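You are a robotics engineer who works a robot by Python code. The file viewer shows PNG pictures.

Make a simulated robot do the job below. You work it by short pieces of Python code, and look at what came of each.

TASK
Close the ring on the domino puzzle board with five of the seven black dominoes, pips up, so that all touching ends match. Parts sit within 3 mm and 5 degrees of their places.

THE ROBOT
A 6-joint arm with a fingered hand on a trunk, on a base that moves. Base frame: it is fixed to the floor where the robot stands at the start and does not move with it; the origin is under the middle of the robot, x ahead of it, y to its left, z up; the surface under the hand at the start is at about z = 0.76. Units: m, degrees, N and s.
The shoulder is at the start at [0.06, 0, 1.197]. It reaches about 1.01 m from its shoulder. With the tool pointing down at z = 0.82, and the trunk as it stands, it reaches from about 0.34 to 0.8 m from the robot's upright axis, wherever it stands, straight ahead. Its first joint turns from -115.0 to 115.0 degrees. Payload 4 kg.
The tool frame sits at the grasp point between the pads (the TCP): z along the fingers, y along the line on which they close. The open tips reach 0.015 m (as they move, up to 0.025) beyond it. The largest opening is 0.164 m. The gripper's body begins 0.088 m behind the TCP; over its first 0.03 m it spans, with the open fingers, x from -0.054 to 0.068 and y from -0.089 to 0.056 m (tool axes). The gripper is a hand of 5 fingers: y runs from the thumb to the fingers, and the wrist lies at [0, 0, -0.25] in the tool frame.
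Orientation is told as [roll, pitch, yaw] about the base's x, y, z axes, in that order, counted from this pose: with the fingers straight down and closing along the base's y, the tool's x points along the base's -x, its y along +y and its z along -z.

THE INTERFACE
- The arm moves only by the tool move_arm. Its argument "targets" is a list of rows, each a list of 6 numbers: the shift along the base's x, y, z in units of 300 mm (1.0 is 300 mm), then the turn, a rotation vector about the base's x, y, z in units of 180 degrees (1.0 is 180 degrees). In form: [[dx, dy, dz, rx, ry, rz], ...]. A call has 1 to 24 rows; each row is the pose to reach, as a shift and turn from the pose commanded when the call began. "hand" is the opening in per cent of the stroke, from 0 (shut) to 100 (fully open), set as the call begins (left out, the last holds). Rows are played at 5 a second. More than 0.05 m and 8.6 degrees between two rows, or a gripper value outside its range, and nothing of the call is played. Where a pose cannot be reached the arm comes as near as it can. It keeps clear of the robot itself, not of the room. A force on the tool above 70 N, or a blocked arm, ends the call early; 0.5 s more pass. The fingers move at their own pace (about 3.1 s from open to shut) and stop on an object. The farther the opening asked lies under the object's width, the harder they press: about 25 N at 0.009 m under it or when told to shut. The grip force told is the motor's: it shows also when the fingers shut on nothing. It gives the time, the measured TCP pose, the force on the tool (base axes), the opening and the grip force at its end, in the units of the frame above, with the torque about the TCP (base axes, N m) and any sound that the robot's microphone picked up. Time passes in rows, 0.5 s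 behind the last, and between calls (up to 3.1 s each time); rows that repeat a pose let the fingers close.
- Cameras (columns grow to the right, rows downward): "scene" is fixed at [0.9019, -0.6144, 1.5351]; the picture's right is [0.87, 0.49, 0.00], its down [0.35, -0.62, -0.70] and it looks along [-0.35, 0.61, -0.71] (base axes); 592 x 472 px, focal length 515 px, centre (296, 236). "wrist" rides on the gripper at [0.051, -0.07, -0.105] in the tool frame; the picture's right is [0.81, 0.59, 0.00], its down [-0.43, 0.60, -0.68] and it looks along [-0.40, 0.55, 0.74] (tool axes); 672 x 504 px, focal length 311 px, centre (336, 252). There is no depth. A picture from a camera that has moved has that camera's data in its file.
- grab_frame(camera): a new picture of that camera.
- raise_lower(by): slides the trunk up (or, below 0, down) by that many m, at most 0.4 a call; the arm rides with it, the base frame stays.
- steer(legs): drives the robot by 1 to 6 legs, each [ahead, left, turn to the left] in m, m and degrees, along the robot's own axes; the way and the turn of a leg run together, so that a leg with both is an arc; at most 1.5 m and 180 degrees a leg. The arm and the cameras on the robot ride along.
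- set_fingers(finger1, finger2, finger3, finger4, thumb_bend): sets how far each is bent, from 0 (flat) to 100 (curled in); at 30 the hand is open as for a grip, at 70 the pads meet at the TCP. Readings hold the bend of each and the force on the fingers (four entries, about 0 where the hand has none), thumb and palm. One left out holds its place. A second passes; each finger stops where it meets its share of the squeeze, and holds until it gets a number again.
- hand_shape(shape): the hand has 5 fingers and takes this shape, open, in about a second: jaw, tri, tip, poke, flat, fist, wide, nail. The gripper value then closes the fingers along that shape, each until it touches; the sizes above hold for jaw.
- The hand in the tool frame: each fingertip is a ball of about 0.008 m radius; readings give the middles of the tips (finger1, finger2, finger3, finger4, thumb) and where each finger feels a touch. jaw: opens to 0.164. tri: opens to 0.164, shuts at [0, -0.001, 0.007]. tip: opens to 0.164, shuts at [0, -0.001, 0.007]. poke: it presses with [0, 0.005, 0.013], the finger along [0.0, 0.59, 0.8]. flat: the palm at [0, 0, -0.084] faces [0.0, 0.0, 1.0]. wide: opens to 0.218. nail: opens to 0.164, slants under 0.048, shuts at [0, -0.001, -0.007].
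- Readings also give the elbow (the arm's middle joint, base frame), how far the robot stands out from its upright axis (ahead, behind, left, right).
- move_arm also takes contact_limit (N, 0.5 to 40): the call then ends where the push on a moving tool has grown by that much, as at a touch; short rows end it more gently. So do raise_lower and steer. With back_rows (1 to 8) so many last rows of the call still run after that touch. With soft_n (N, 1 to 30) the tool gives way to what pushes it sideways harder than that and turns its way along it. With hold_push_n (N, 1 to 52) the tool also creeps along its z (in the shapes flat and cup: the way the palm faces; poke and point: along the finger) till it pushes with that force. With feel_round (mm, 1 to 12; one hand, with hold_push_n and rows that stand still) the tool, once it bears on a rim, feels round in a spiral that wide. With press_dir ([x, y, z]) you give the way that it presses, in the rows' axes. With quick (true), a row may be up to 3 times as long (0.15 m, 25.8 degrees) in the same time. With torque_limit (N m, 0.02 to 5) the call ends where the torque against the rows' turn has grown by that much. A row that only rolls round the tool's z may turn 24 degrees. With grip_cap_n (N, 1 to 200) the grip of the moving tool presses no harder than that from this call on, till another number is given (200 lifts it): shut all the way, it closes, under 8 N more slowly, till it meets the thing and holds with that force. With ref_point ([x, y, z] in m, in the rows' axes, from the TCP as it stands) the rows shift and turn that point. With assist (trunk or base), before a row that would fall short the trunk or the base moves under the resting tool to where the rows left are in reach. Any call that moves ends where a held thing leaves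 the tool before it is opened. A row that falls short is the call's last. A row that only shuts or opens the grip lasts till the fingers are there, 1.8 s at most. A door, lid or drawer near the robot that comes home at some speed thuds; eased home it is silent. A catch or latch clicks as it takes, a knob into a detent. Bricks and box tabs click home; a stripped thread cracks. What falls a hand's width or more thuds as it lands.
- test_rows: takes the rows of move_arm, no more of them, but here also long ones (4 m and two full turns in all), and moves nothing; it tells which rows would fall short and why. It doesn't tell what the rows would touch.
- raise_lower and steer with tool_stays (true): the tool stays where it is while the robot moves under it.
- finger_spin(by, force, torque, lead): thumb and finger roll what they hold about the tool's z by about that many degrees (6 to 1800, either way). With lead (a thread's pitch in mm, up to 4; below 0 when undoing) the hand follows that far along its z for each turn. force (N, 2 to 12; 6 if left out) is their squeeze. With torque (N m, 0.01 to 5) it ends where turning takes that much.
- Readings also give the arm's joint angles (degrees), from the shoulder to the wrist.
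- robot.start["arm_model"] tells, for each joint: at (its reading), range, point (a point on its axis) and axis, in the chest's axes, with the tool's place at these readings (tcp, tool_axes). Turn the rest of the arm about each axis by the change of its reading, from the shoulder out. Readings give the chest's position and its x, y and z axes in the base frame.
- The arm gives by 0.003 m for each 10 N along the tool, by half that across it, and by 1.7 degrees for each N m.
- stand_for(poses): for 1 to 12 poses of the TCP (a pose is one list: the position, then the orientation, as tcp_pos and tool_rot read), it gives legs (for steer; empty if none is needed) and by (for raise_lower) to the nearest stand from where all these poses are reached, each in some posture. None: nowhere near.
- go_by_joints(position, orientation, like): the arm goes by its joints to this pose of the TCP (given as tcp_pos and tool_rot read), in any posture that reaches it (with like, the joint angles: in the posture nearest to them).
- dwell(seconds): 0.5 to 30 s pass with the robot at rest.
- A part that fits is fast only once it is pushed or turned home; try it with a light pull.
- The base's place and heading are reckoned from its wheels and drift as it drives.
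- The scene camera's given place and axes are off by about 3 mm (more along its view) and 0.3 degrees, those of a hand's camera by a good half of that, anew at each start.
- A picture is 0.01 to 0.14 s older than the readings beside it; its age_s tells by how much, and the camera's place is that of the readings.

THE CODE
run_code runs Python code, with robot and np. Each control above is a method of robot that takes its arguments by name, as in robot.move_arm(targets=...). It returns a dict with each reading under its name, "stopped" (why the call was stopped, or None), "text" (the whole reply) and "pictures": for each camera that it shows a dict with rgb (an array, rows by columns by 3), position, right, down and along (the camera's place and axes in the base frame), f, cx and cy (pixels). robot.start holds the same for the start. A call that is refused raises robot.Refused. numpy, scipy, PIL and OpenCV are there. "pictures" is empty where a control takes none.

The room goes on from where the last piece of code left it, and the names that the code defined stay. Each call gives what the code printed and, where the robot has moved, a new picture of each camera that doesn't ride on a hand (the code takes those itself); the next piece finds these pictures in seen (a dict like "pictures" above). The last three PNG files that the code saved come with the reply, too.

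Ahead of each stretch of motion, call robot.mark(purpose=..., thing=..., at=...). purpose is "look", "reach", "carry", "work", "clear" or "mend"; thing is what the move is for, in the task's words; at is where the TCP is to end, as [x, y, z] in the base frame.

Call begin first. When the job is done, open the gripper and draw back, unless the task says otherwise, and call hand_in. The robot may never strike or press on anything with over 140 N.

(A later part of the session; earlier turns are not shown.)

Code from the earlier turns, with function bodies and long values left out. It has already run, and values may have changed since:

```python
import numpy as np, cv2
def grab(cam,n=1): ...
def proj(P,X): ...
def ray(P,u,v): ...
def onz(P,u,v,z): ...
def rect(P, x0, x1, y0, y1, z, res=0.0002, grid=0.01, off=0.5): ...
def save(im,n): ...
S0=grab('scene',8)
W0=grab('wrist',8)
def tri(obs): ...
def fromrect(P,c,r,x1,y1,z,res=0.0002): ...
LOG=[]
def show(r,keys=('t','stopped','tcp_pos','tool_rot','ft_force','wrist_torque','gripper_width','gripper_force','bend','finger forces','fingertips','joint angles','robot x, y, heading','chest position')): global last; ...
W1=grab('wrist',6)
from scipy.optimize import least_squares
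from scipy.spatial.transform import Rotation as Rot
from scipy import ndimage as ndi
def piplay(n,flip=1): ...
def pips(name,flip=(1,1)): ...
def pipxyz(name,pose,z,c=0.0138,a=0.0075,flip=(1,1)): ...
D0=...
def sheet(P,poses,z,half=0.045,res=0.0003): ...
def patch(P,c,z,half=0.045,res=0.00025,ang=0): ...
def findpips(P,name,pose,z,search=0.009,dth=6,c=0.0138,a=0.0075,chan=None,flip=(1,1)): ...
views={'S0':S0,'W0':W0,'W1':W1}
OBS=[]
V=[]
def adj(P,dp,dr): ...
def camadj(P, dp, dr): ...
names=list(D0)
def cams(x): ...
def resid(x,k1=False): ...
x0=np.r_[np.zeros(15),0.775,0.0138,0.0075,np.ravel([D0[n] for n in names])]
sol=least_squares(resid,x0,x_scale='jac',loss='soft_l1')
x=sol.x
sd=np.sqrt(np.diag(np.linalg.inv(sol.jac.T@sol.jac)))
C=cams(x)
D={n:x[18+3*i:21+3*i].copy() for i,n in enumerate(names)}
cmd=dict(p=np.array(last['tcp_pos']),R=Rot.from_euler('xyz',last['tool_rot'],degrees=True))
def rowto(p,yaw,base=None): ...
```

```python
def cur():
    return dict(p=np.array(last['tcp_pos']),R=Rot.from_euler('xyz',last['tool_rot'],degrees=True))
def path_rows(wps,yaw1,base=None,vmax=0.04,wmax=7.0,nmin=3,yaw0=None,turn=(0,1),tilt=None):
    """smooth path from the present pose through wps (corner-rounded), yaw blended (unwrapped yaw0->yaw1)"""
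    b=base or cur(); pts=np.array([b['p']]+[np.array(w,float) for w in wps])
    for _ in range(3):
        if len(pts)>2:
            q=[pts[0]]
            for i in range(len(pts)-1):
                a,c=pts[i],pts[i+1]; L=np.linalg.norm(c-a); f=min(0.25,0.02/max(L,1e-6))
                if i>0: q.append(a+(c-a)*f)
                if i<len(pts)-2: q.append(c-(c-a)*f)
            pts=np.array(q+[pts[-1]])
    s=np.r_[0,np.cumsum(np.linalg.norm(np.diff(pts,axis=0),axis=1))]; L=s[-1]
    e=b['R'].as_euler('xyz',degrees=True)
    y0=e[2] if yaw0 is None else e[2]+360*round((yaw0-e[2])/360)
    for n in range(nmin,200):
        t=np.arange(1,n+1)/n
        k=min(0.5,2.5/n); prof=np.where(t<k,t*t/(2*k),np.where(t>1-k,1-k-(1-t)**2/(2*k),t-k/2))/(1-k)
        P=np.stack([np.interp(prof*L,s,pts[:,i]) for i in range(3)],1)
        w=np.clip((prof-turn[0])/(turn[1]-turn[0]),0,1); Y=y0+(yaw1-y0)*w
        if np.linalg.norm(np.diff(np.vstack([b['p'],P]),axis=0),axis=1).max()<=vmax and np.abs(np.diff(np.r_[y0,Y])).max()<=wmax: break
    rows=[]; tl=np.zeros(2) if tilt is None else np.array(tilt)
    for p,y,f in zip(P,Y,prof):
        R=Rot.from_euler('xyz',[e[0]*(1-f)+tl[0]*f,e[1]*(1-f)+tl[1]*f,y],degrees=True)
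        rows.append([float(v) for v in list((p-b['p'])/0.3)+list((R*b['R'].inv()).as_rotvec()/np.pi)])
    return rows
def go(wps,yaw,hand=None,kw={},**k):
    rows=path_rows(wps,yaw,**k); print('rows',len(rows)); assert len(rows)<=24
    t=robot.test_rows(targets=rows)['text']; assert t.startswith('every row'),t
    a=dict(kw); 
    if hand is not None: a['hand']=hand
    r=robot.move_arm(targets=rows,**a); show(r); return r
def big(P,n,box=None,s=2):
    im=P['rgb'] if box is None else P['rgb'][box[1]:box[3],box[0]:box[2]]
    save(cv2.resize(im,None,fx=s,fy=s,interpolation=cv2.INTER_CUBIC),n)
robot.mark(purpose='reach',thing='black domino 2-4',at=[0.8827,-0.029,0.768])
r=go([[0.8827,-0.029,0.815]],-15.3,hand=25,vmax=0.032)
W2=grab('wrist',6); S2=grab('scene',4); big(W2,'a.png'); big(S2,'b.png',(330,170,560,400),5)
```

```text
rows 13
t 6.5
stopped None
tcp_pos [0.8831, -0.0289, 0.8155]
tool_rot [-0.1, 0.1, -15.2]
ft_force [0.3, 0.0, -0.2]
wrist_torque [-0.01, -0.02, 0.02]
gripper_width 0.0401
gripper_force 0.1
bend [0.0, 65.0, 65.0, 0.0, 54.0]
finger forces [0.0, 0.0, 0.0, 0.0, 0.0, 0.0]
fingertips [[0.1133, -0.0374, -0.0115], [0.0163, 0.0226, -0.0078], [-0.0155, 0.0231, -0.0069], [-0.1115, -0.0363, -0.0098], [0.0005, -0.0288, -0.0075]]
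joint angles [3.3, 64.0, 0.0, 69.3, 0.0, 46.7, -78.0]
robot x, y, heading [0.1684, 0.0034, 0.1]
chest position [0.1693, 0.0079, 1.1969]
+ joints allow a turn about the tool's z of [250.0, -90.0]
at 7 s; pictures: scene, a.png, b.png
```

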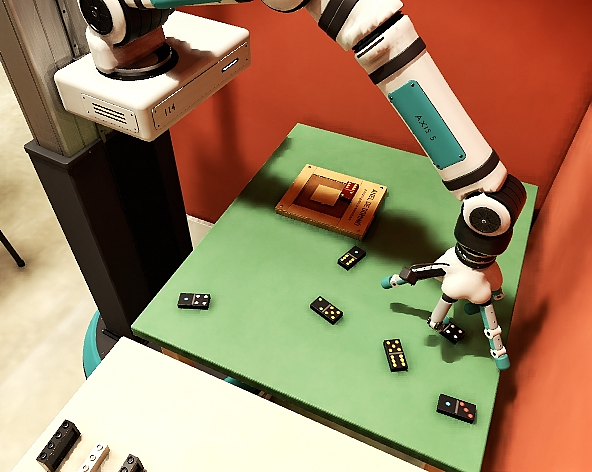

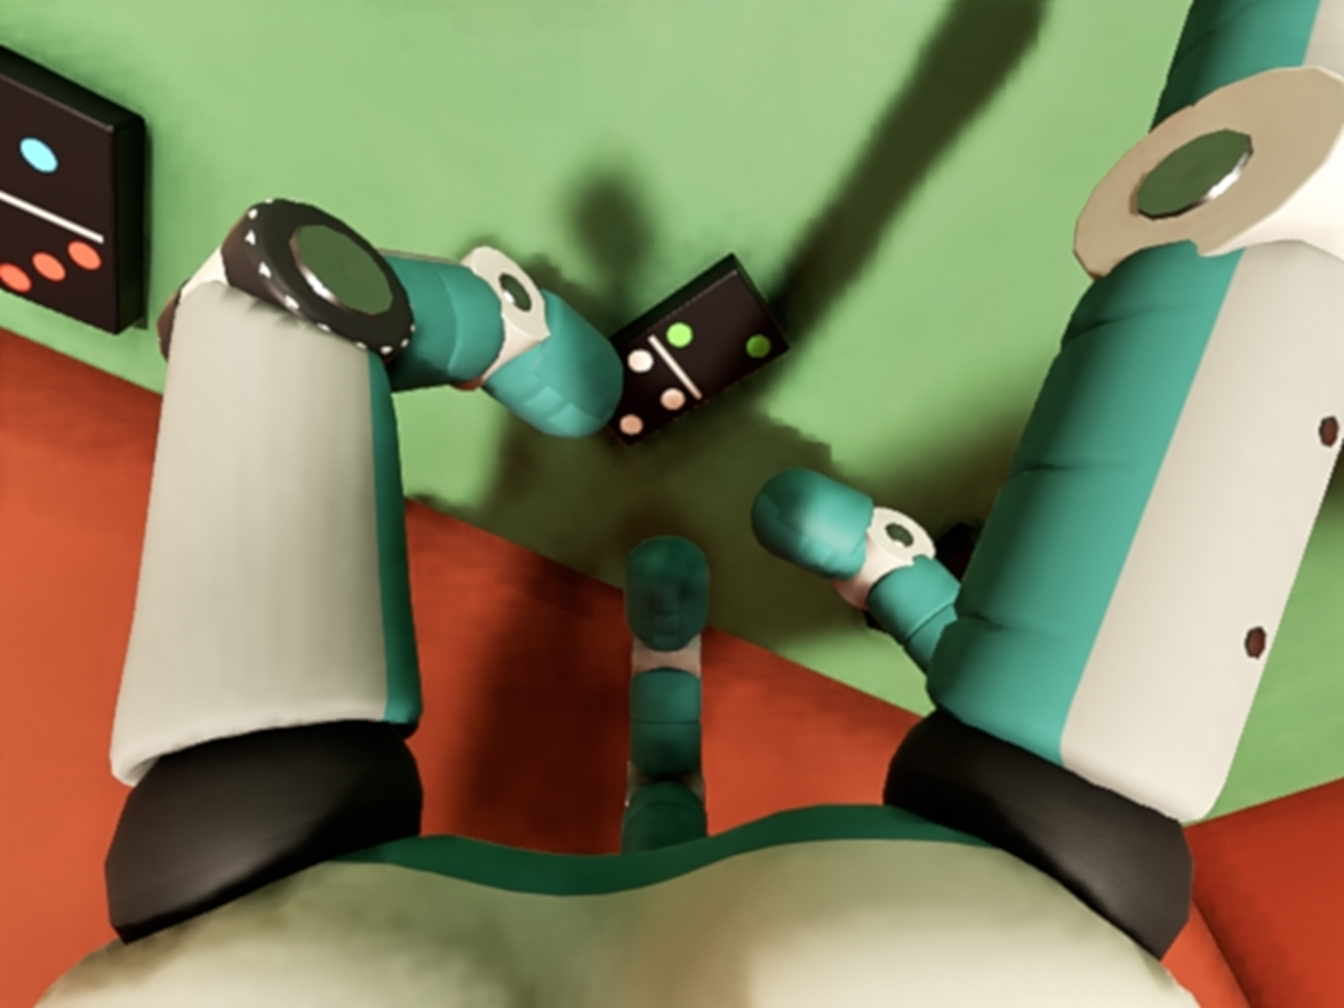

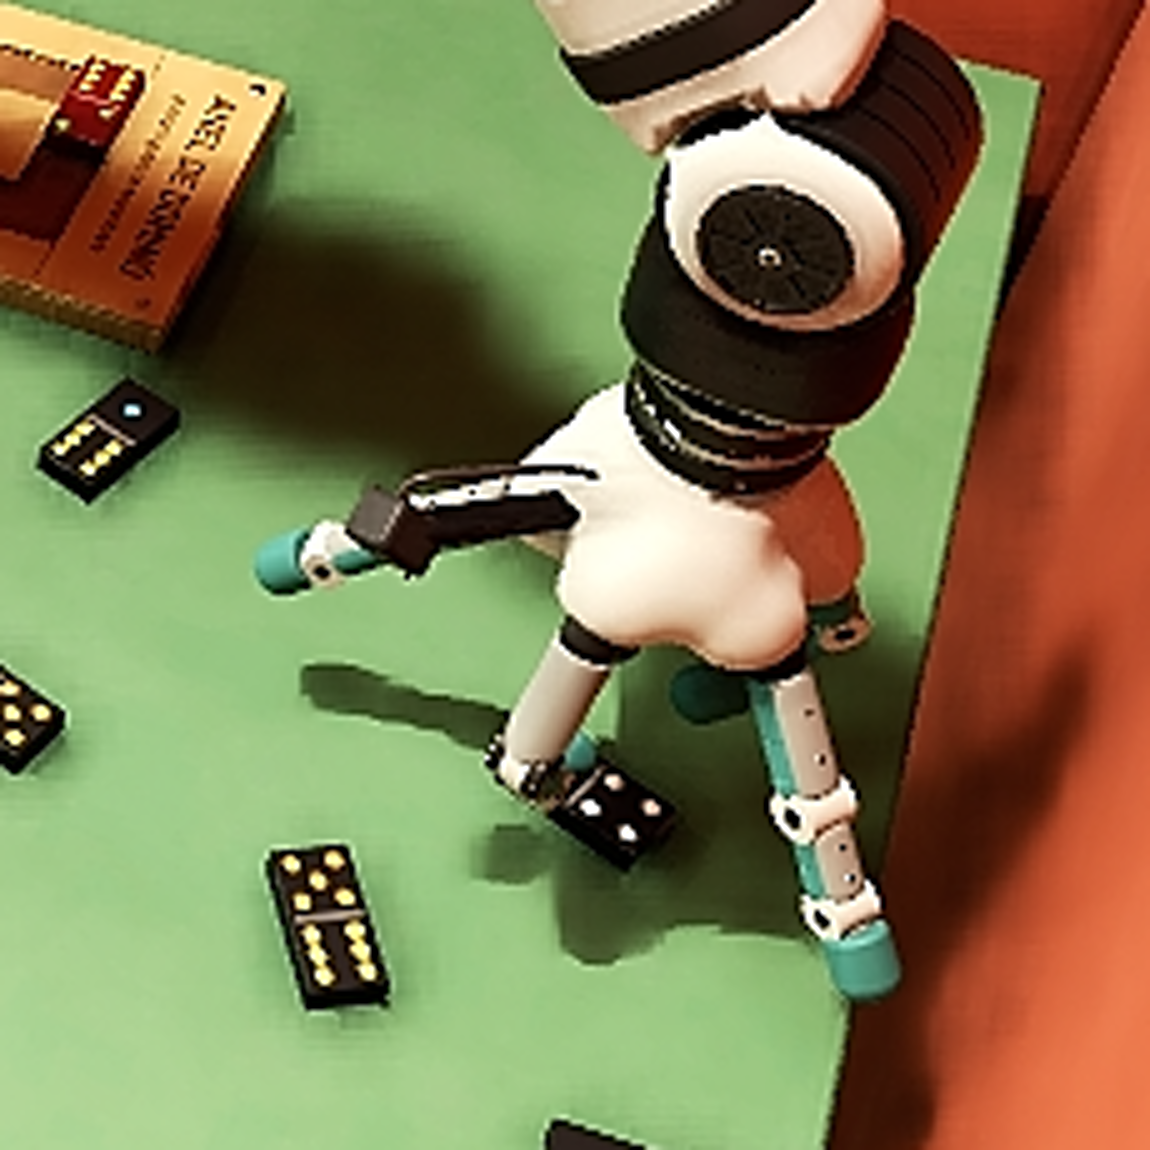

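```python
def pips_at(P,X,z=None,chan=None,rad=0.0045):
    """refine pip centres near predicted 3d points X; returns uv"""
    out=[]; res=0.0001
    for x_ in X:
        im,n=patch(P,x_,x_[2],half=0.008,res=res); g=im.astype(float).max(2) if chan is None else im[...,chan].astype(float)
        R,Cc=np.mgrid[:2*n+1,:2*n+1]; r0=c0=n
        for it in range(10):
            m=np.hypot(R-r0,Cc-c0)<rad/res
            lo,hi=np.percentile(g[m],10),np.percentile(g[m],80)
            wt=np.clip((g-(lo+0.3*(hi-lo)))/(0.3*(hi-lo)+1e-6),0,1)*m
            r0,c0=(wt*R).sum()/wt.sum(),(wt*Cc).sum()/wt.sum()
        out.append(proj(P,[x_[0]+(n-r0)*res,x_[1]+(n-c0)*res,x_[2]]))
    return np.array(out)
def marks(P,uvs,n,box=None,s=2,lines=()):
    b=box or (0,0,P['rgb'].shape[1],P['rgb'].shape[0])
    im=cv2.resize(P['rgb'][b[1]:b[3],b[0]:b[2]],None,fx=s,fy=s,interpolation=cv2.INTER_CUBIC)
    f=lambda u:(int(round(((u[0]-b[0])*s-0.5)*16)),int(round(((u[1]-b[1])*s-0.5)*16)))
    for i,u in enumerate(uvs):
        cv2.circle(im,f(u),32,(255,0,255),-1,cv2.LINE_AA,4); cv2.putText(im,str(i),(f(u)[0]//16+5,f(u)[1]//16),0,0.45,(0,100,255),1)
    for L,col in lines:
        for a,c in zip(L[:-1],L[1:]): cv2.line(im,f(a),f(c),col,1,cv2.LINE_AA,4)
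    save(im,n)
Q=camadj(W2,x[6:9],x[9:12])
u24=pips_at(Q,pipxyz('24',D['24'],0.7724,0.014)); u13=pips_at(Q,pipxyz('13',D['13'],0.7724,0.014))
print(u24-proj(Q,pipxyz('24',D['24'],0.7724,0.014)),u13-proj(Q,pipxyz('13',D['13'],0.7724,0.014)))
marks(W2,np.r_[u24,u13],'a.png',(0,0,450,260),3)
```

```text
[[  2.0899   1.3636]
 [  2.9383   1.7817]
 [  3.3608   1.6092]
 [  2.8345   1.1111]
 [-14.2583   0.8683]
 [  2.9898   1.0392]] [[7.7015 3.6372]
 [6.8638 2.6191]
 [6.7463 2.6227]
 [7.2872 2.634 ]]
at 7 s; pictures: a.png
```

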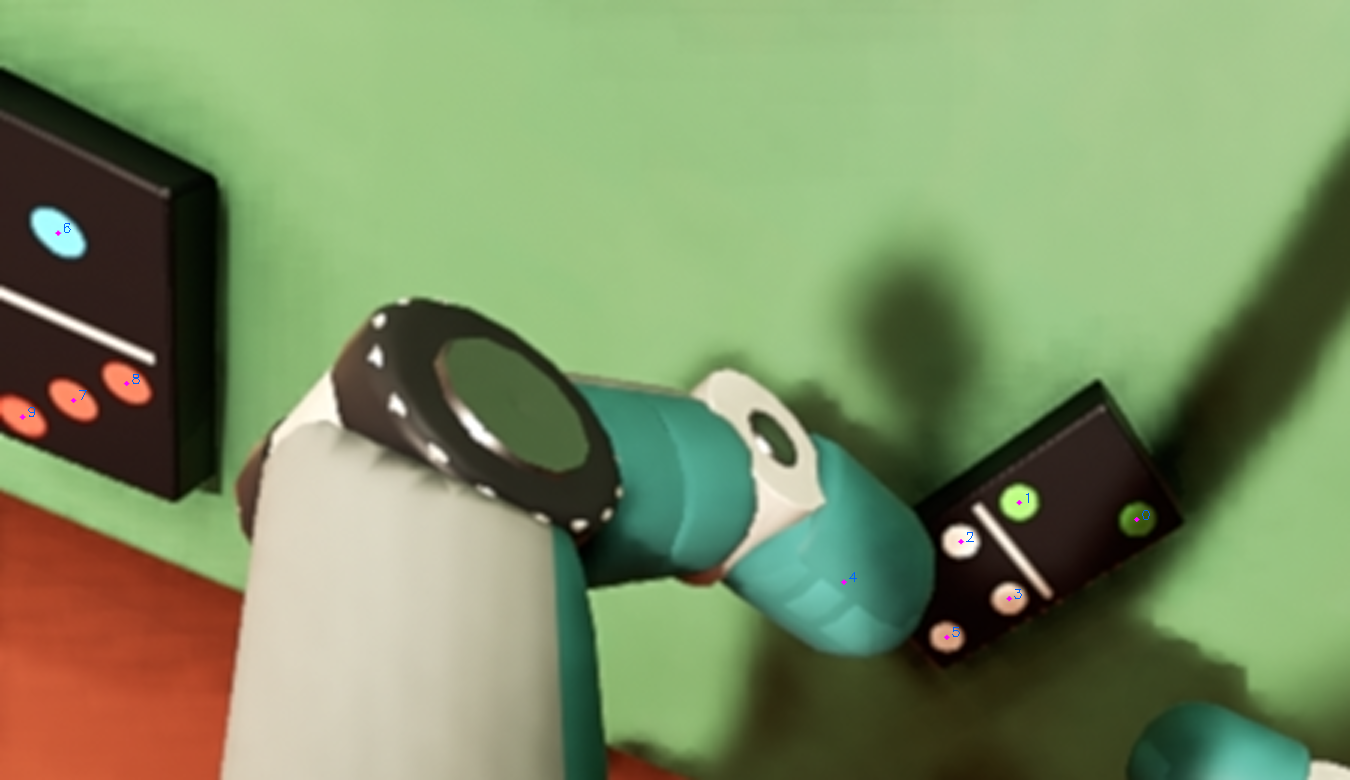

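```python
OB=[(vn,n,np.arange(len(uv)),uv) for vn,n,uv in OBS]
views['W2']=W2
OB+=[('W2','24',np.array([0,1,2,3,5]),u24[[0,1,2,3,5]]),('W2','13',np.arange(4),u13)]
def BA(verbose=True):
    global C,D,ZT,MOUNT,PC,PA,ZR,SC
    nm=sorted({o[1] for o in OB}); vs=[v for v in views if v[0]=='W' and any(o[0]==v for o in OB)]
    iv=19+3*len(nm)
    def cams(x):
        o={'S0':camadj(S0,x[0:3],x[3:6])}
        for j,v in enumerate(vs):
            w=camadj(views[v],x[6:9],x[9:12]); e=x[iv+6*j:iv+6*j+6]; w=adj(w,e[:3],e[3:])
            if v=='W0':
                R=Rot.from_rotvec([0,0,x[14]]).as_matrix(); w=adj(w,R@w['position']-w['position']+[x[12],x[13],0],[0,0,x[14]])
            o[v]=w
        return o
    def model(x,Cc,vn,n,idx):
        i=19+3*nm.index(n); return proj(Cc[vn],pipxyz(n[:2],x[i:i+3],x[18] if len(n)>2 else x[15],x[16],x[17])[idx])
    def res(x):
        Cc=cams(x); r=[((model(x,Cc,vn,n,idx)-uv)/0.15).ravel() for vn,n,idx,uv in OB]
        r+=[x[0:3]/0.005,x[3:6]/0.005,x[6:9]/0.0017,x[9:12]/0.003,x[12:15]/0.004,[(x[18]-0.787)/0.01],(x[iv:].reshape(-1,6)/np.array([.0003]*3+[.001]*3)).ravel()]
        return np.concatenate(r)
    x0=np.r_[np.zeros(15),0.7724,0.014,0.0075,0.787,np.ravel([D[n] for n in nm]),np.zeros(6*len(vs))]
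    sol=least_squares(res,x0,x_scale='jac',loss='soft_l1'); x=sol.x
    sd=np.sqrt(np.diag(np.linalg.inv(sol.jac.T@sol.jac))); C=cams(x)
    for i,n in enumerate(nm): D[n]=x[19+3*i:22+3*i].copy()
    ZT,PC,PA,ZR=x[15:19]; MOUNT=(x[6:9].copy(),x[9:12].copy()); SC=(x[0:3].copy(),x[3:6].copy())
    if verbose:
        print('rms',np.sqrt(np.mean(sol.fun**2))*0.15); print(x[:19]); print(sd[:19]); print('pc,pa',PC*1000,PA*1000)
        for i,n in enumerate(nm): print(n,D[n],sd[19+3*i:22+3*i])
        for j,v in enumerate(vs): print(v,x[iv+6*j:iv+6*j+6]*1000)
        for vn,n,idx,uv in OB:
            e=model(x,C,vn,n,idx)-uv
            if np.abs(e).max()>0.25: print(vn,n,e.mean(0).round(2),e.std(0).round(2))
BA()
def boxlines(P,pose,zt,L=0.056,Wd=0.028,H=0.011):
    th=np.radians(pose[2]); u=np.array([np.cos(th),np.sin(th),0]); v=np.array([-u[1],u[0],0]); c=np.array([pose[0],pose[1],zt])
    top=np.array([c+a*L/2*u+b*Wd/2*v for a,b in[(1,1),(1,-1),(-1,-1),(-1,1),(1,1)]])
    return [(proj(P,top),(255,255,0)),(proj(P,top-[0,0,H]),(0,255,255))]
marks(W2,[],'a.png',(0,0,450,260),3,boxlines(C['W2'],D['24'],ZT)+boxlines(C['W2'],D['13'],ZT))
```

```text
rms 0.06670987700800703
[ 0.0033  0.0024 -0.0013 -0.0014  0.0031 -0.0026 -0.0006  0.0007  0.0005 -0.0018  0.0026 -0.0024 -0.0017  0.0015 -0.0009  0.7703  0.014   0.0075  0.787 ]
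[0.0025 0.0023 0.0018 0.0014 0.0027 0.002  0.0016 0.0017 0.0017 0.0014 0.0022 0.0024 0.0007 0.0012 0.0015 0.0019 0.     0.     0.01  ]
pc,pa 14.045676776472796 7.499569292022302
13 [ 0.9447 -0.1643  8.7626] [0.0016 0.0017 0.2087]
24 [  0.8843  -0.0263 -14.9893] [0.0018 0.0018 0.2193]
25 [  0.6799  -0.0964 -13.496 ] [0.0017 0.0017 0.2203]
35 [ 0.8979  0.1166 11.2662] [0.002 0.002 0.308]
41 [  0.4569  -0.2001 205.9408] [0.0018 0.0019 0.6652]
56 [  0.825   -0.1218 -53.4632] [0.0017 0.0017 0.2287]
61 [ 0.6653  0.0434 75.3737] [0.0019 0.0019 0.3043]
W0 [-0.0089  0.008   0.1591  0.1736  0.0462 -0.0803]
W1 [-0.0103  0.1854 -0.1469  0.162  -0.311   0.8629]
W2 [ 0.0062 -0.1941 -0.0064 -0.128   0.2124 -0.2839]
W2 24 [-0.02 -0.  ] [0.14 0.05]
at 7 s; pictures: a.png
```

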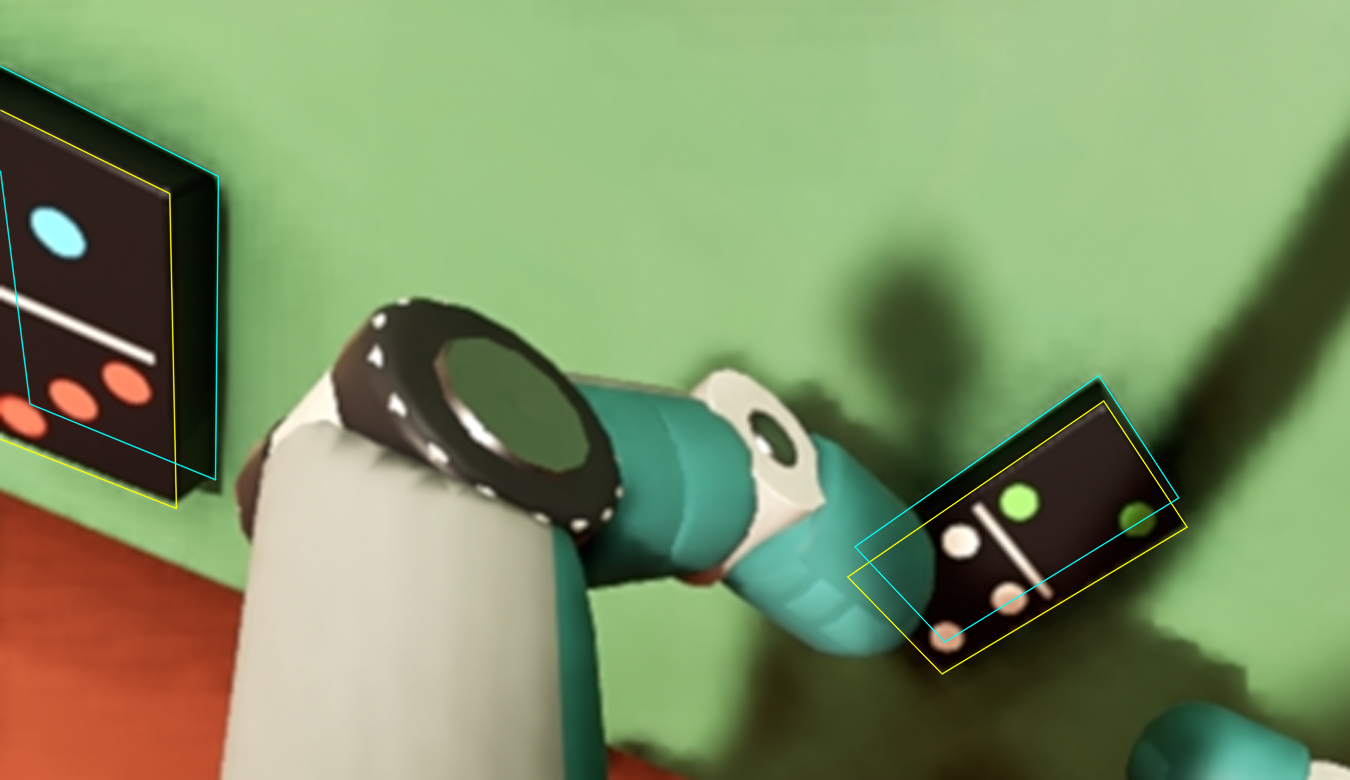

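```python
def abs_rows(poses,base=None):
    b=base or cur(); rows=[]
    for p,y in poses:
        R=Rot.from_euler('z',y,degrees=True) if np.isscalar(y) else Rot.from_euler('xyz',y,degrees=True)
        rows.append([float(v) for v in list((np.array(p)-b['p'])/0.3)+list((R*b['R'].inv()).as_rotvec()/np.pi)])
    return rows
def ydir(yaw): t=np.radians(yaw); return np.array([-np.sin(t),np.cos(t)])
def xdir(yaw): t=np.radians(yaw); return np.array([np.cos(t),np.sin(t)])
g=D['24'][:2]+0.0027*ydir(-15)
poses=[([*g,z],-15.0) for z in (0.80,0.785,0.773,0.767,0.765,0.764,0.763,0.762,0.761,0.760,0.759,0.758,0.757)]
r=robot.move_arm(targets=abs_rows(poses),contact_limit=2); show(r); print(r['text'][:300])
W3=grab('wrist',6); big(W3,'a.png',(180,100,500,360),4)
```

```text
t 10.6
stopped stopped in row 12: the force on the tool changed by as much as was asked; the commanded pose now lies on the row's line, as far along as the tool got
tcp_pos [0.883, -0.0249, 0.7605]
tool_rot [0.3, -0.2, -15.2]
ft_force [0.4, 0.2, -0.5]
wrist_torque [-0.02, -0.02, 0.01]
gripper_width 0.0405
gripper_force 0.1
bend [0.0, 65.0, 65.0, 0.0, 54.0]
finger forces [0.0, 0.3, 0.2, 0.0, 0.0, 0.0]
fingertips [[0.1133, -0.0374, -0.0115], [0.0159, 0.0227, -0.0081], [-0.0175, 0.0224, -0.0065], [-0.1127, -0.0374, -0.0103], [0.0005, -0.0288, -0.0075]]
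joint angles [3.0, 70.7, 0.0, 65.4, 0.4, 43.6, -78.0]
robot x, y, heading [0.1684, 0.0034, 0.1]
chest position [0.1693, 0.0079, 1.1968]
+ touch [None, [0.0171, 0.0212, -0.0004], None, None, None]
+ joints allow a turn about the tool's z of [250.0, -90.0]
+ stopped in row 12 the force on the tool changed by as much as was asked; the commanded pose now lies on the row's line, as far along as the tool got
t: 10.6
tcp_pos: [0.883, -0.0249, 0.7605]
tool_rot: [0.3, -0.2, -15.2]
ft_force: [0.4, 0.2, -0.5]
wrist_torque: [-0.02, -0.02, 0.01]
gripper_width: 0.0405
gripper_force: 0.1
shape: nail
bend: [0.0, 65.0, 65.0, 0.0, 54.0]
finger forces: [0.0, 0.3, 0.2, 0.0, 0.0, 0.0]
fingertips: [[0.1133, -0.0374, -0
at 11 s; pictures: scene, a.png
```

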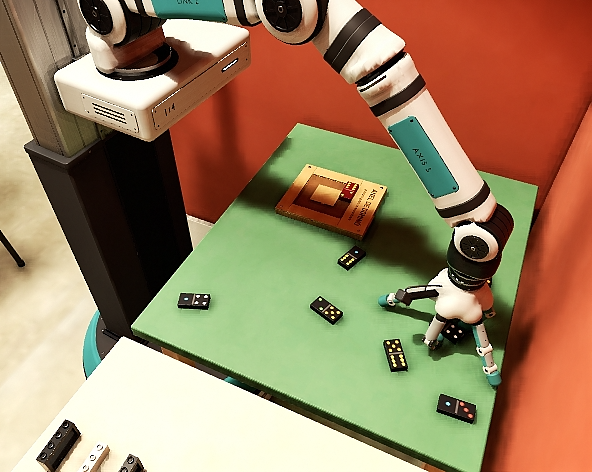

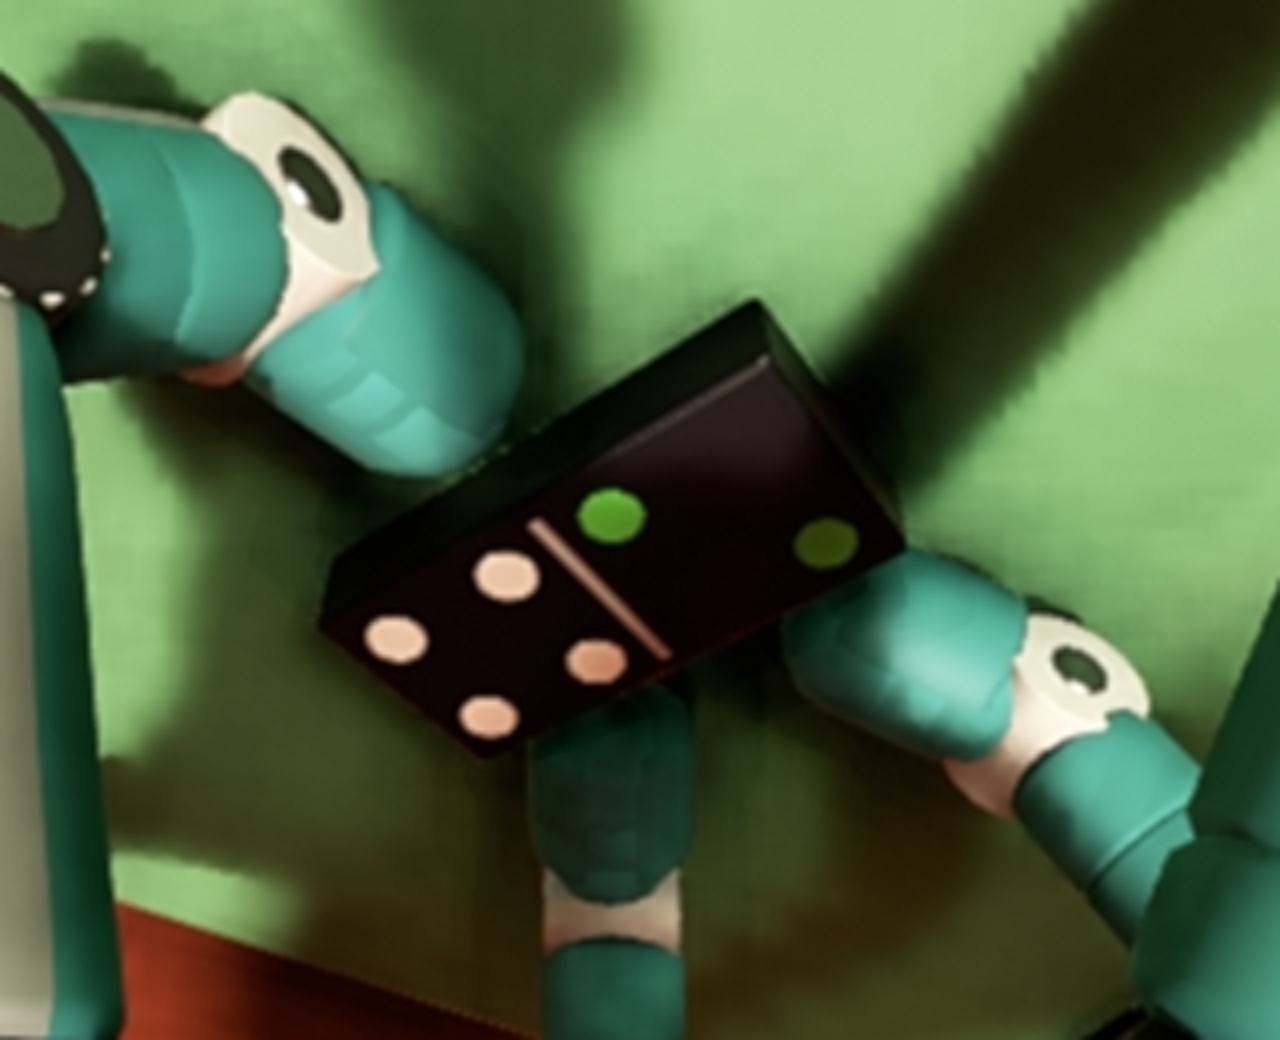

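```python
def cw(P): return camadj(P,*MOUNT)
# camera mount in the tool frame (nominal, from the readings)
def toolpose(r): return np.array(r['tcp_pos']),Rot.from_euler('xyz',r['tool_rot'],degrees=True).as_matrix()@np.diag([-1,1,-1.])
def mount_est(P,r):
    p,R=toolpose(r); return R.T@(P['position']-p),R.T@np.stack([P['right'],P['down'],P['along']],1)
ms=[mount_est(W0,robot.start),mount_est(W1,LOG[1]),mount_est(W2,LOG[2]),mount_est(W3,LOG[3])]
for m in ms: print(m[0],m[1].T.ravel())
MP=np.mean([m[0] for m in ms],0); MR=Rot.from_matrix([m[1] for m in ms]).mean().as_matrix()
def tool_of(P):
    R=np.stack([P['right'],P['down'],P['along']],1)@MR.T; return P['position']-R@MP,R
def fit6(P,name,pose,z,idx=None,chan=None,free=True):
    X=pipxyz(name,pose,z,PC,PA); idx=np.arange(len(X)) if idx is None else np.array(idx)
    X0=pipxyz(name,[0,0,0],0,PC,PA)[idx]
    q=np.array([pose[0],pose[1],z,0,0,pose[2]])
    for it in range(3):
        f=lambda q:Rot.from_euler('xyz',q[3:],degrees=True).apply(X0)+q[:3]
        uv=pips_at(P,f(q),chan=chan)
        s=least_squares(lambda q:np.r_[(proj(P,f(q))-uv).ravel()/0.1,q[3:5]/(5 if free else 0.01)],q,x_scale=[.001]*3+[1]*3); q=s.x
    sd=np.sqrt(np.diag(np.linalg.inv(s.jac.T@s.jac)))
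    return q,sd,np.sqrt(np.mean(s.fun[:-2]**2))*0.1,uv
for free in (True,False):
    q,sd,e,uv=fit6(cw(W3),'24',D['24'],ZT,free=free); print(q,sd,e)
p,R=tool_of(W3); print(p, R.T@(q[:3]-p))
views['W3']=W3; OB.append(('W3','24',np.arange(6),uv)); BA()
```

```text
[ 0.0516 -0.0711 -0.1039] [ 0.8086  0.5883  0.0005 -0.4324  0.5948 -0.6776 -0.399   0.5477  0.7354]
[ 0.0515 -0.071  -0.1045] [ 0.8084  0.5887 -0.0008 -0.4334  0.5943 -0.6775 -0.3983  0.5481  0.7356]
[ 0.051  -0.0693 -0.1048] [ 0.8095  0.5872 -0.0001 -0.4321  0.5956 -0.6772 -0.3976  0.5482  0.7358]
[ 0.0503 -0.0696 -0.1046] [ 0.8089  0.5879 -0.0005 -0.4331  0.5956 -0.6766 -0.3974  0.5475  0.7365]
[  0.884   -0.0273   0.7715   0.3462   0.0967 -15.0233] [0.0001 0.0001 0.0001 0.2062 0.1499 0.1085] 0.06339055895204543
[  0.8841  -0.0273   0.7715   0.0008   0.0004 -15.1196] [0.0001 0.0001 0.0001 0.01   0.01   0.0681] 0.08141093314056677
[ 0.8838 -0.0245  0.7606] [-0.001  -0.0026 -0.0109]
rms 0.07162041137904566
[ 0.0038  0.0025 -0.0004 -0.0017  0.0022 -0.0021 -0.0006  0.0005  0.0003 -0.0008  0.0012 -0.003  -0.0013  0.0017 -0.0011  0.7713  0.014   0.0075  0.787 ]
[0.0024 0.0023 0.0017 0.0014 0.0026 0.002  0.0016 0.0016 0.0016 0.0013 0.0019 0.0024 0.0007 0.0012 0.0015 0.0018 0.     0.     0.01  ]
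pc,pa 14.010501926666901 7.485418711859201
13 [ 0.944  -0.1652  8.7078] [0.0016 0.0016 0.1977]
24 [  0.8838  -0.0276 -15.0768] [0.0017 0.0017 0.1915]
25 [  0.6799  -0.0975 -13.5158] [0.0016 0.0016 0.2156]
35 [ 0.8973  0.1148 11.2523] [0.0019 0.0018 0.3056]
41 [  0.4574  -0.2008 205.9237] [0.0017 0.0018 0.6609]
56 [  0.8246  -0.1229 -53.4676] [0.0016 0.0016 0.2254]
61 [ 0.6653  0.0419 75.3511] [0.0018 0.0017 0.2941]
W0 [-0.0069  0.0088  0.1207  0.2775  0.1167 -0.1003]
W1 [-0.004   0.1572 -0.1491  0.1874 -0.2218  0.8158]
W2 [-0.0582 -0.7198  0.3109 -0.31    0.0122 -0.6203]
W3 [ 0.0563  0.1432 -0.2449 -0.1112  0.0881  0.2603]
W2 24 [-0.  0.] [0.18 0.08]
at 11 s; pictures: none, as the robot has not moved
```

```python
r=robot.move_arm(targets=[[0,0,0.001/0.3,0,0,0]]*5,hand=0,grip_cap_n=6); show(r)
W4=grab('wrist',6); big(W4,'a.png',(180,100,500,360),4)
q,sd,e,uv=fit6(cw(W4),'24',D['24'],ZT); print(q,sd,e)
p,R=tool_of(W4); print(p, R.T@(q[:3]-p))
```

```text
t 12.1
stopped None
tcp_pos [0.8825, -0.0258, 0.7626]
tool_rot [0.2, -0.3, -15.2]
ft_force [0.3, -0.1, 2.6]
wrist_torque [-0.09, 0.04, -0.03]
gripper_width 0.0294
gripper_force 6.0
bend [12.0, 69.0, 69.0, 12.0, 57.0]
finger forces [1.7, 2.4, 3.0, 1.6, 5.5, 0.0]
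fingertips [[0.1056, -0.034, -0.0051], [0.013, 0.0176, -0.0082], [-0.012, 0.0185, -0.0081], [-0.1055, -0.0345, -0.0044], [-0.0004, -0.0231, -0.0083]]
joint angles [2.9, 70.5, 0.0, 65.5, 0.1, 43.6, -77.8]
robot x, y, heading [0.1684, 0.0034, 0.1]
chest position [0.1691, 0.0079, 1.1969]
+ mean force [-0.02, 0.2, 0.73]
+ touch [[0.1057, -0.0343, 0.0018], [0.0127, 0.0109, -0.0036], [-0.0124, 0.0104, -0.0031], [-0.1048, -0.0341, 0.0032], [-0.0005, -0.0167, -0.0081]]
+ joints allow a turn about the tool's z of [250.0, -90.0]
[  0.884   -0.0305   0.7735  -0.3256   0.0217 -15.2705] [0.0001 0.0001 0.0001 0.2057 0.1505 0.1066] 0.06151602925052514
[ 0.8844 -0.0258  0.7628] [-0.0009 -0.0046 -0.0107]
at 12 s; pictures: scene, a.png
```

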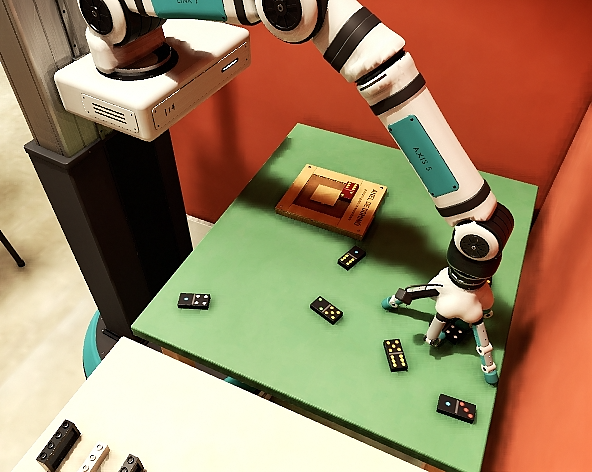

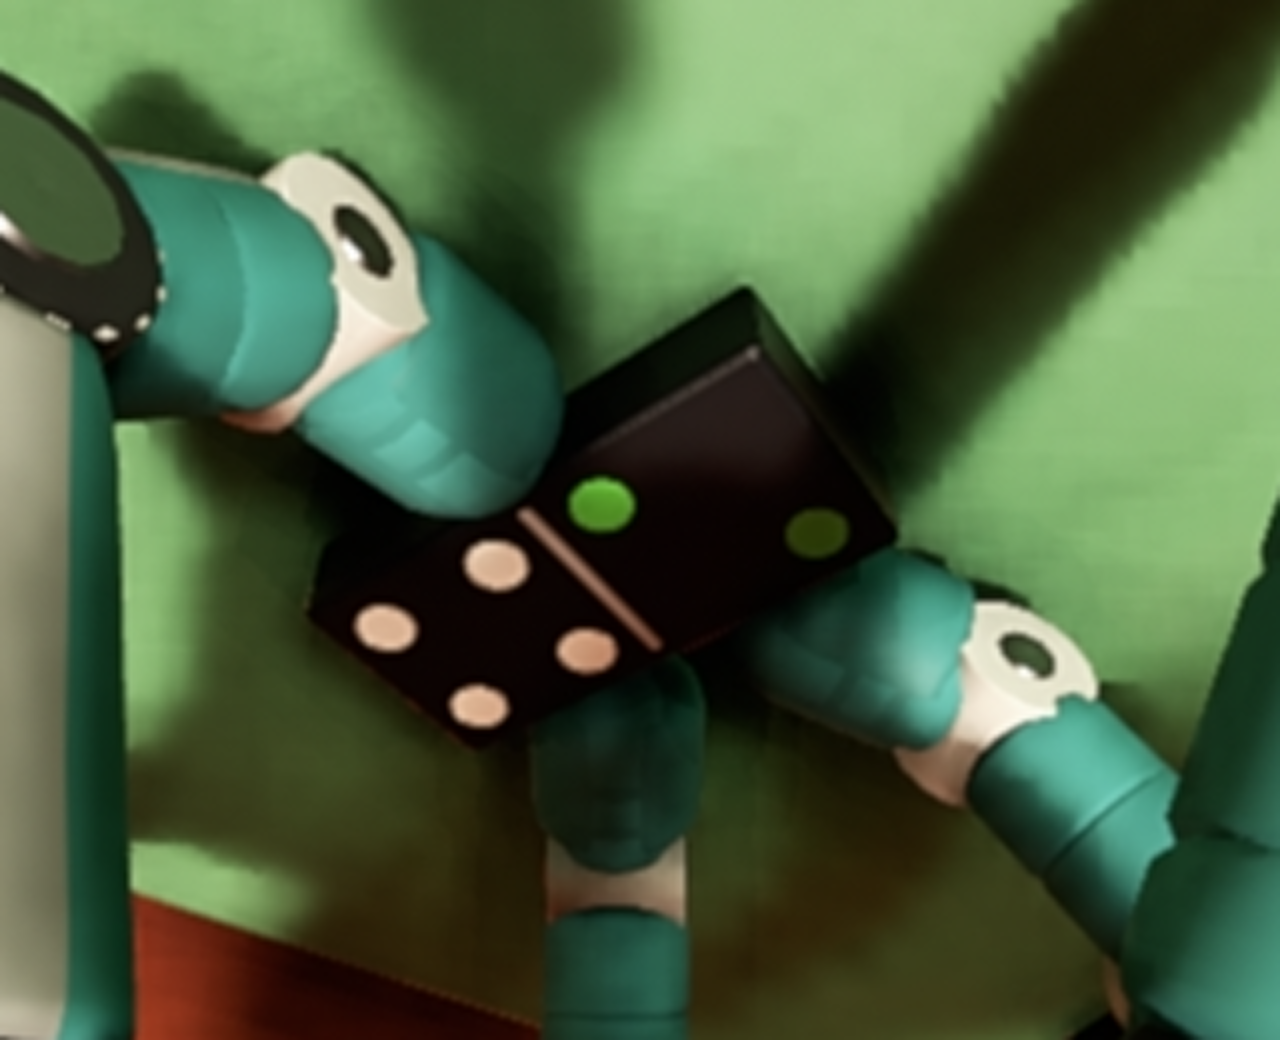

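```python
r=robot.set_fingers(finger1=0,finger4=0); show(r)
W5=grab('wrist',6); big(W5,'a.png',(180,100,500,360),4)
q,sd,e,uv=fit6(cw(W5),'24',q[[0,1,5]],q[2]); print(q,sd,e)
p,R=tool_of(W5); print(p, R.T@(q[:3]-p))
```

```text
t 13.4
stopped None
tcp_pos [0.8822, -0.0256, 0.7621]
tool_rot [0.1, 0.1, -15.2]
ft_force [-1.3, -0.1, 1.0]
wrist_torque [-0.01, 0.16, 0.05]
gripper_width 0.0916
gripper_force 6.6
bend [11.0, 69.0, 69.0, 0.0, 57.0]
finger forces [1.4, 3.0, 2.8, 0.1, 5.8, 0.1]
fingertips [[0.1056, -0.034, -0.0051], [0.013, 0.0176, -0.0082], [-0.012, 0.0185, -0.0081], [-0.1106, -0.0359, -0.0088], [-0.0004, -0.0231, -0.0083]]
joint angles [3.0, 70.7, 0.0, 65.2, 0.3, 44.0, -77.9]
robot x, y, heading [0.1683, 0.0034, 0.1]
chest position [0.1692, 0.0079, 1.1969]
+ mean force [-0.11, -0.06, 1.27]
+ touch [[0.1064, -0.0353, 0.0021], [0.0136, 0.0114, -0.0029], [-0.0124, 0.0115, -0.0028], None, [0.0001, -0.0178, -0.0084]]
[  0.8833  -0.0285   0.7732  -0.3066   0.6434 -15.1102] [0.0001 0.0001 0.0001 0.2052 0.1498 0.1064] 0.08281359569803008
[ 0.8836 -0.0236  0.7625] [-0.0009 -0.0047 -0.0108]
at 13 s; pictures: scene, a.png
```

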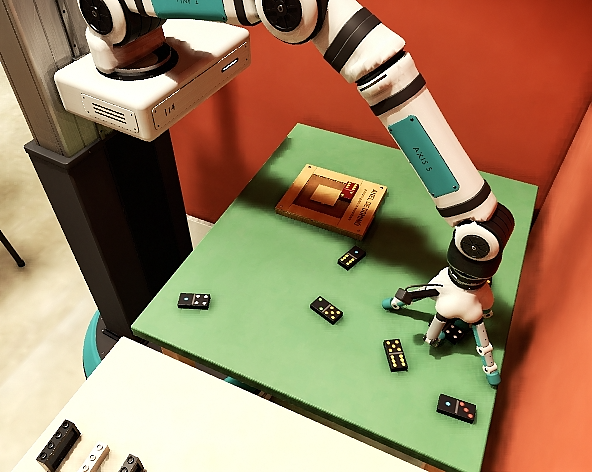

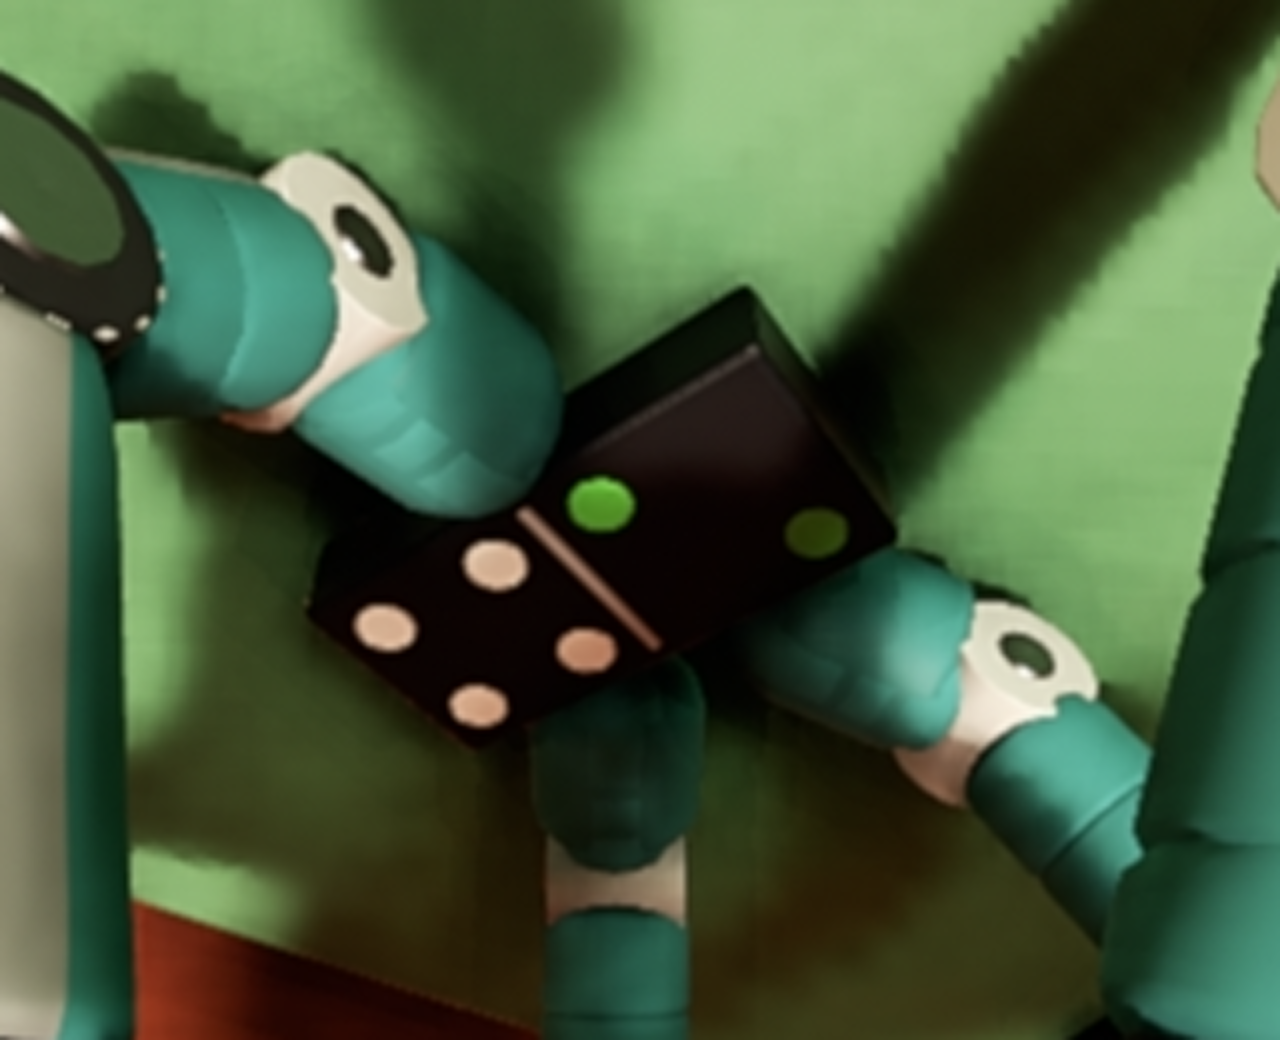

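```python
r=robot.set_fingers(finger1=0); show(r)
W5=grab('wrist',6); big(W5,'a.png')
q,sd,e,uv=fit6(cw(W5),'24',q[[0,1,5]],q[2]); print(q,sd,e)
p,R=tool_of(W5); print(p, R.T@(q[:3]-p))
```

```text
t 14.3
stopped None
tcp_pos [0.883, -0.0263, 0.7609]
tool_rot [0.2, 0.0, -15.2]
ft_force [-0.9, -0.3, -0.1]
wrist_torque [-0.01, 0.04, 0.02]
gripper_width 0.0941
gripper_force 5.5
bend [9.0, 69.0, 69.0, 0.0, 57.0]
finger forces [0.0, 2.8, 2.9, 0.1, 5.7, 0.0]
fingertips [[0.1093, -0.0349, -0.0069], [0.013, 0.0176, -0.0082], [-0.012, 0.0185, -0.0081], [-0.1106, -0.0359, -0.0088], [-0.0004, -0.0231, -0.0083]]
joint angles [3.0, 70.6, 0.0, 65.4, 0.3, 43.6, -77.9]
robot x, y, heading [0.1684, 0.0034, 0.1]
chest position [0.1694, 0.0079, 1.1969]
+ mean force [-0.02, 0.12, 0.07]
+ touch [None, [0.013, 0.0107, -0.0029], [-0.0128, 0.0106, -0.0025], None, [-0.0001, -0.0168, -0.0087]]
[  0.8824  -0.0291   0.7725  -0.2301   0.3122 -15.2368] [0.0001 0.0001 0.0001 0.2052 0.1498 0.1066] 0.07532839045109584
[ 0.8828 -0.0243  0.7617] [-0.0009 -0.0047 -0.0108]
at 14 s; pictures: scene, a.png
```

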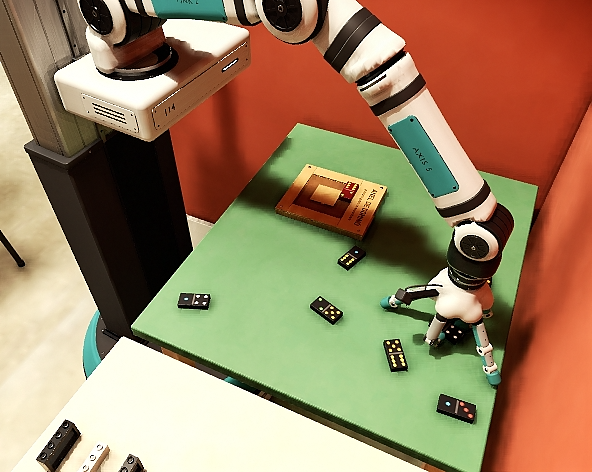

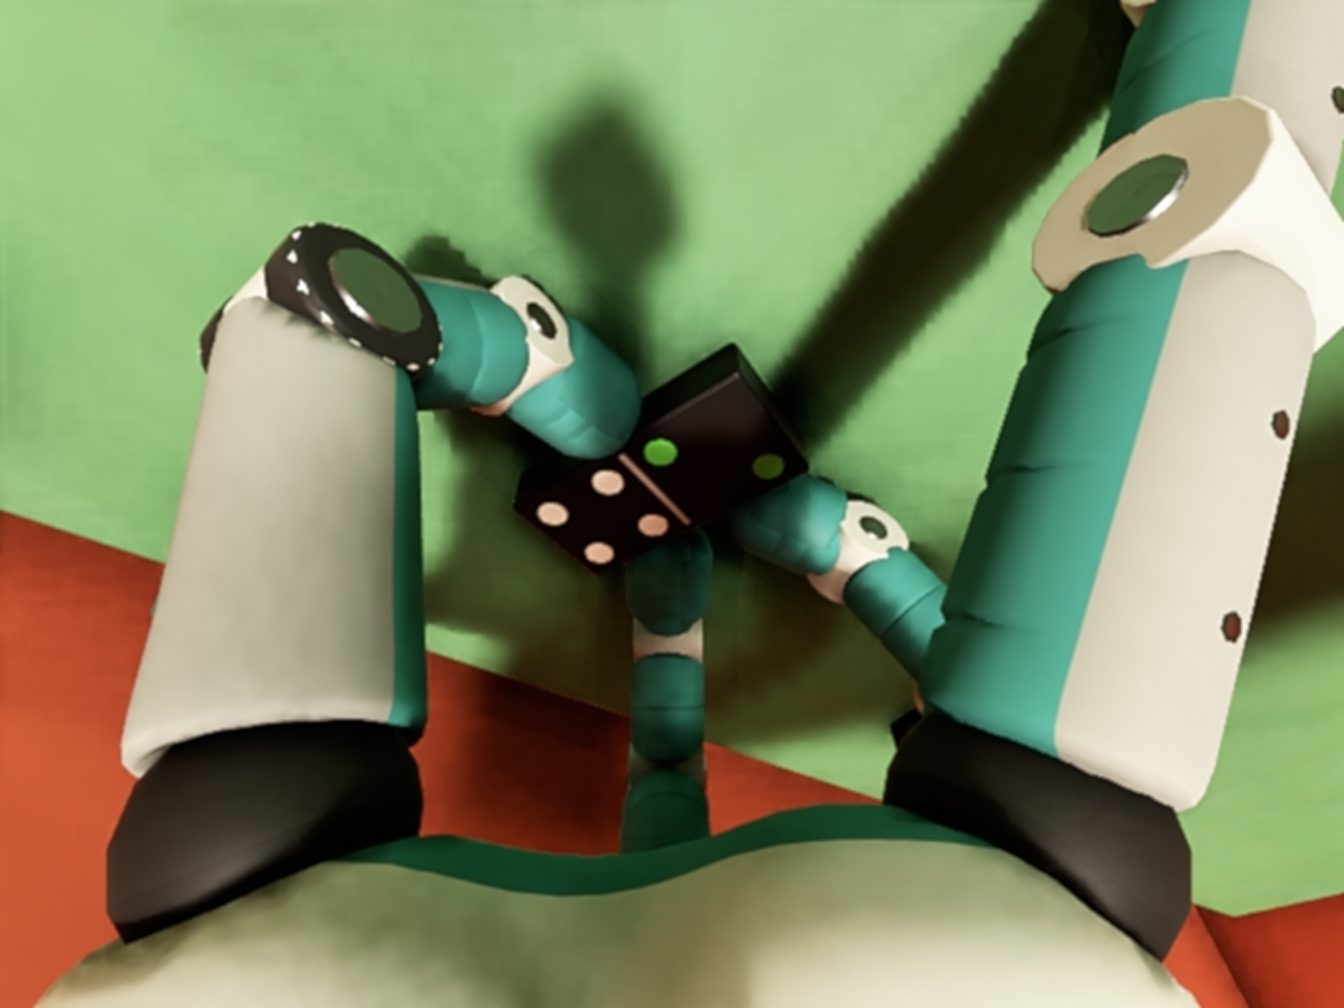

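```python
HELD=R.T@(q[:3]-p); print(HELD)
D['62r']=np.array([0.5793,0.2015,-85.2])
V=[]
for vn in('W0','S0'):
    uv,vis=findpips(C[vn],'62',D['62r'],0.787,chan=1,search=0.006,flip=(1,1)); V.append(vis)
    print(vn,np.array([onz(C[vn],*u,0.787) for u in uv])[:,:2])
save(np.hstack(V),'a.png')
save(rect(C['W0'],0.47,0.61,0.10,0.24,0.779,res=0.000125),'b.png')
```

```text
[-0.0009 -0.0047 -0.0108]
W0 [[0.5705 0.2246]
 [0.5852 0.2261]
 [0.5715 0.2107]
 [0.5863 0.2119]
 [0.5709 0.218 ]
 [0.586  0.219 ]
 [0.5873 0.1987]
 [0.5739 0.1825]]
S0 [[0.5712 0.2255]
 [0.586  0.2263]
 [0.5723 0.2111]
 [0.5873 0.2122]
 [0.5721 0.2186]
 [0.5866 0.2196]
 [0.5886 0.1989]
 [0.5748 0.1827]]
at 14 s; pictures: a.png, b.png
```

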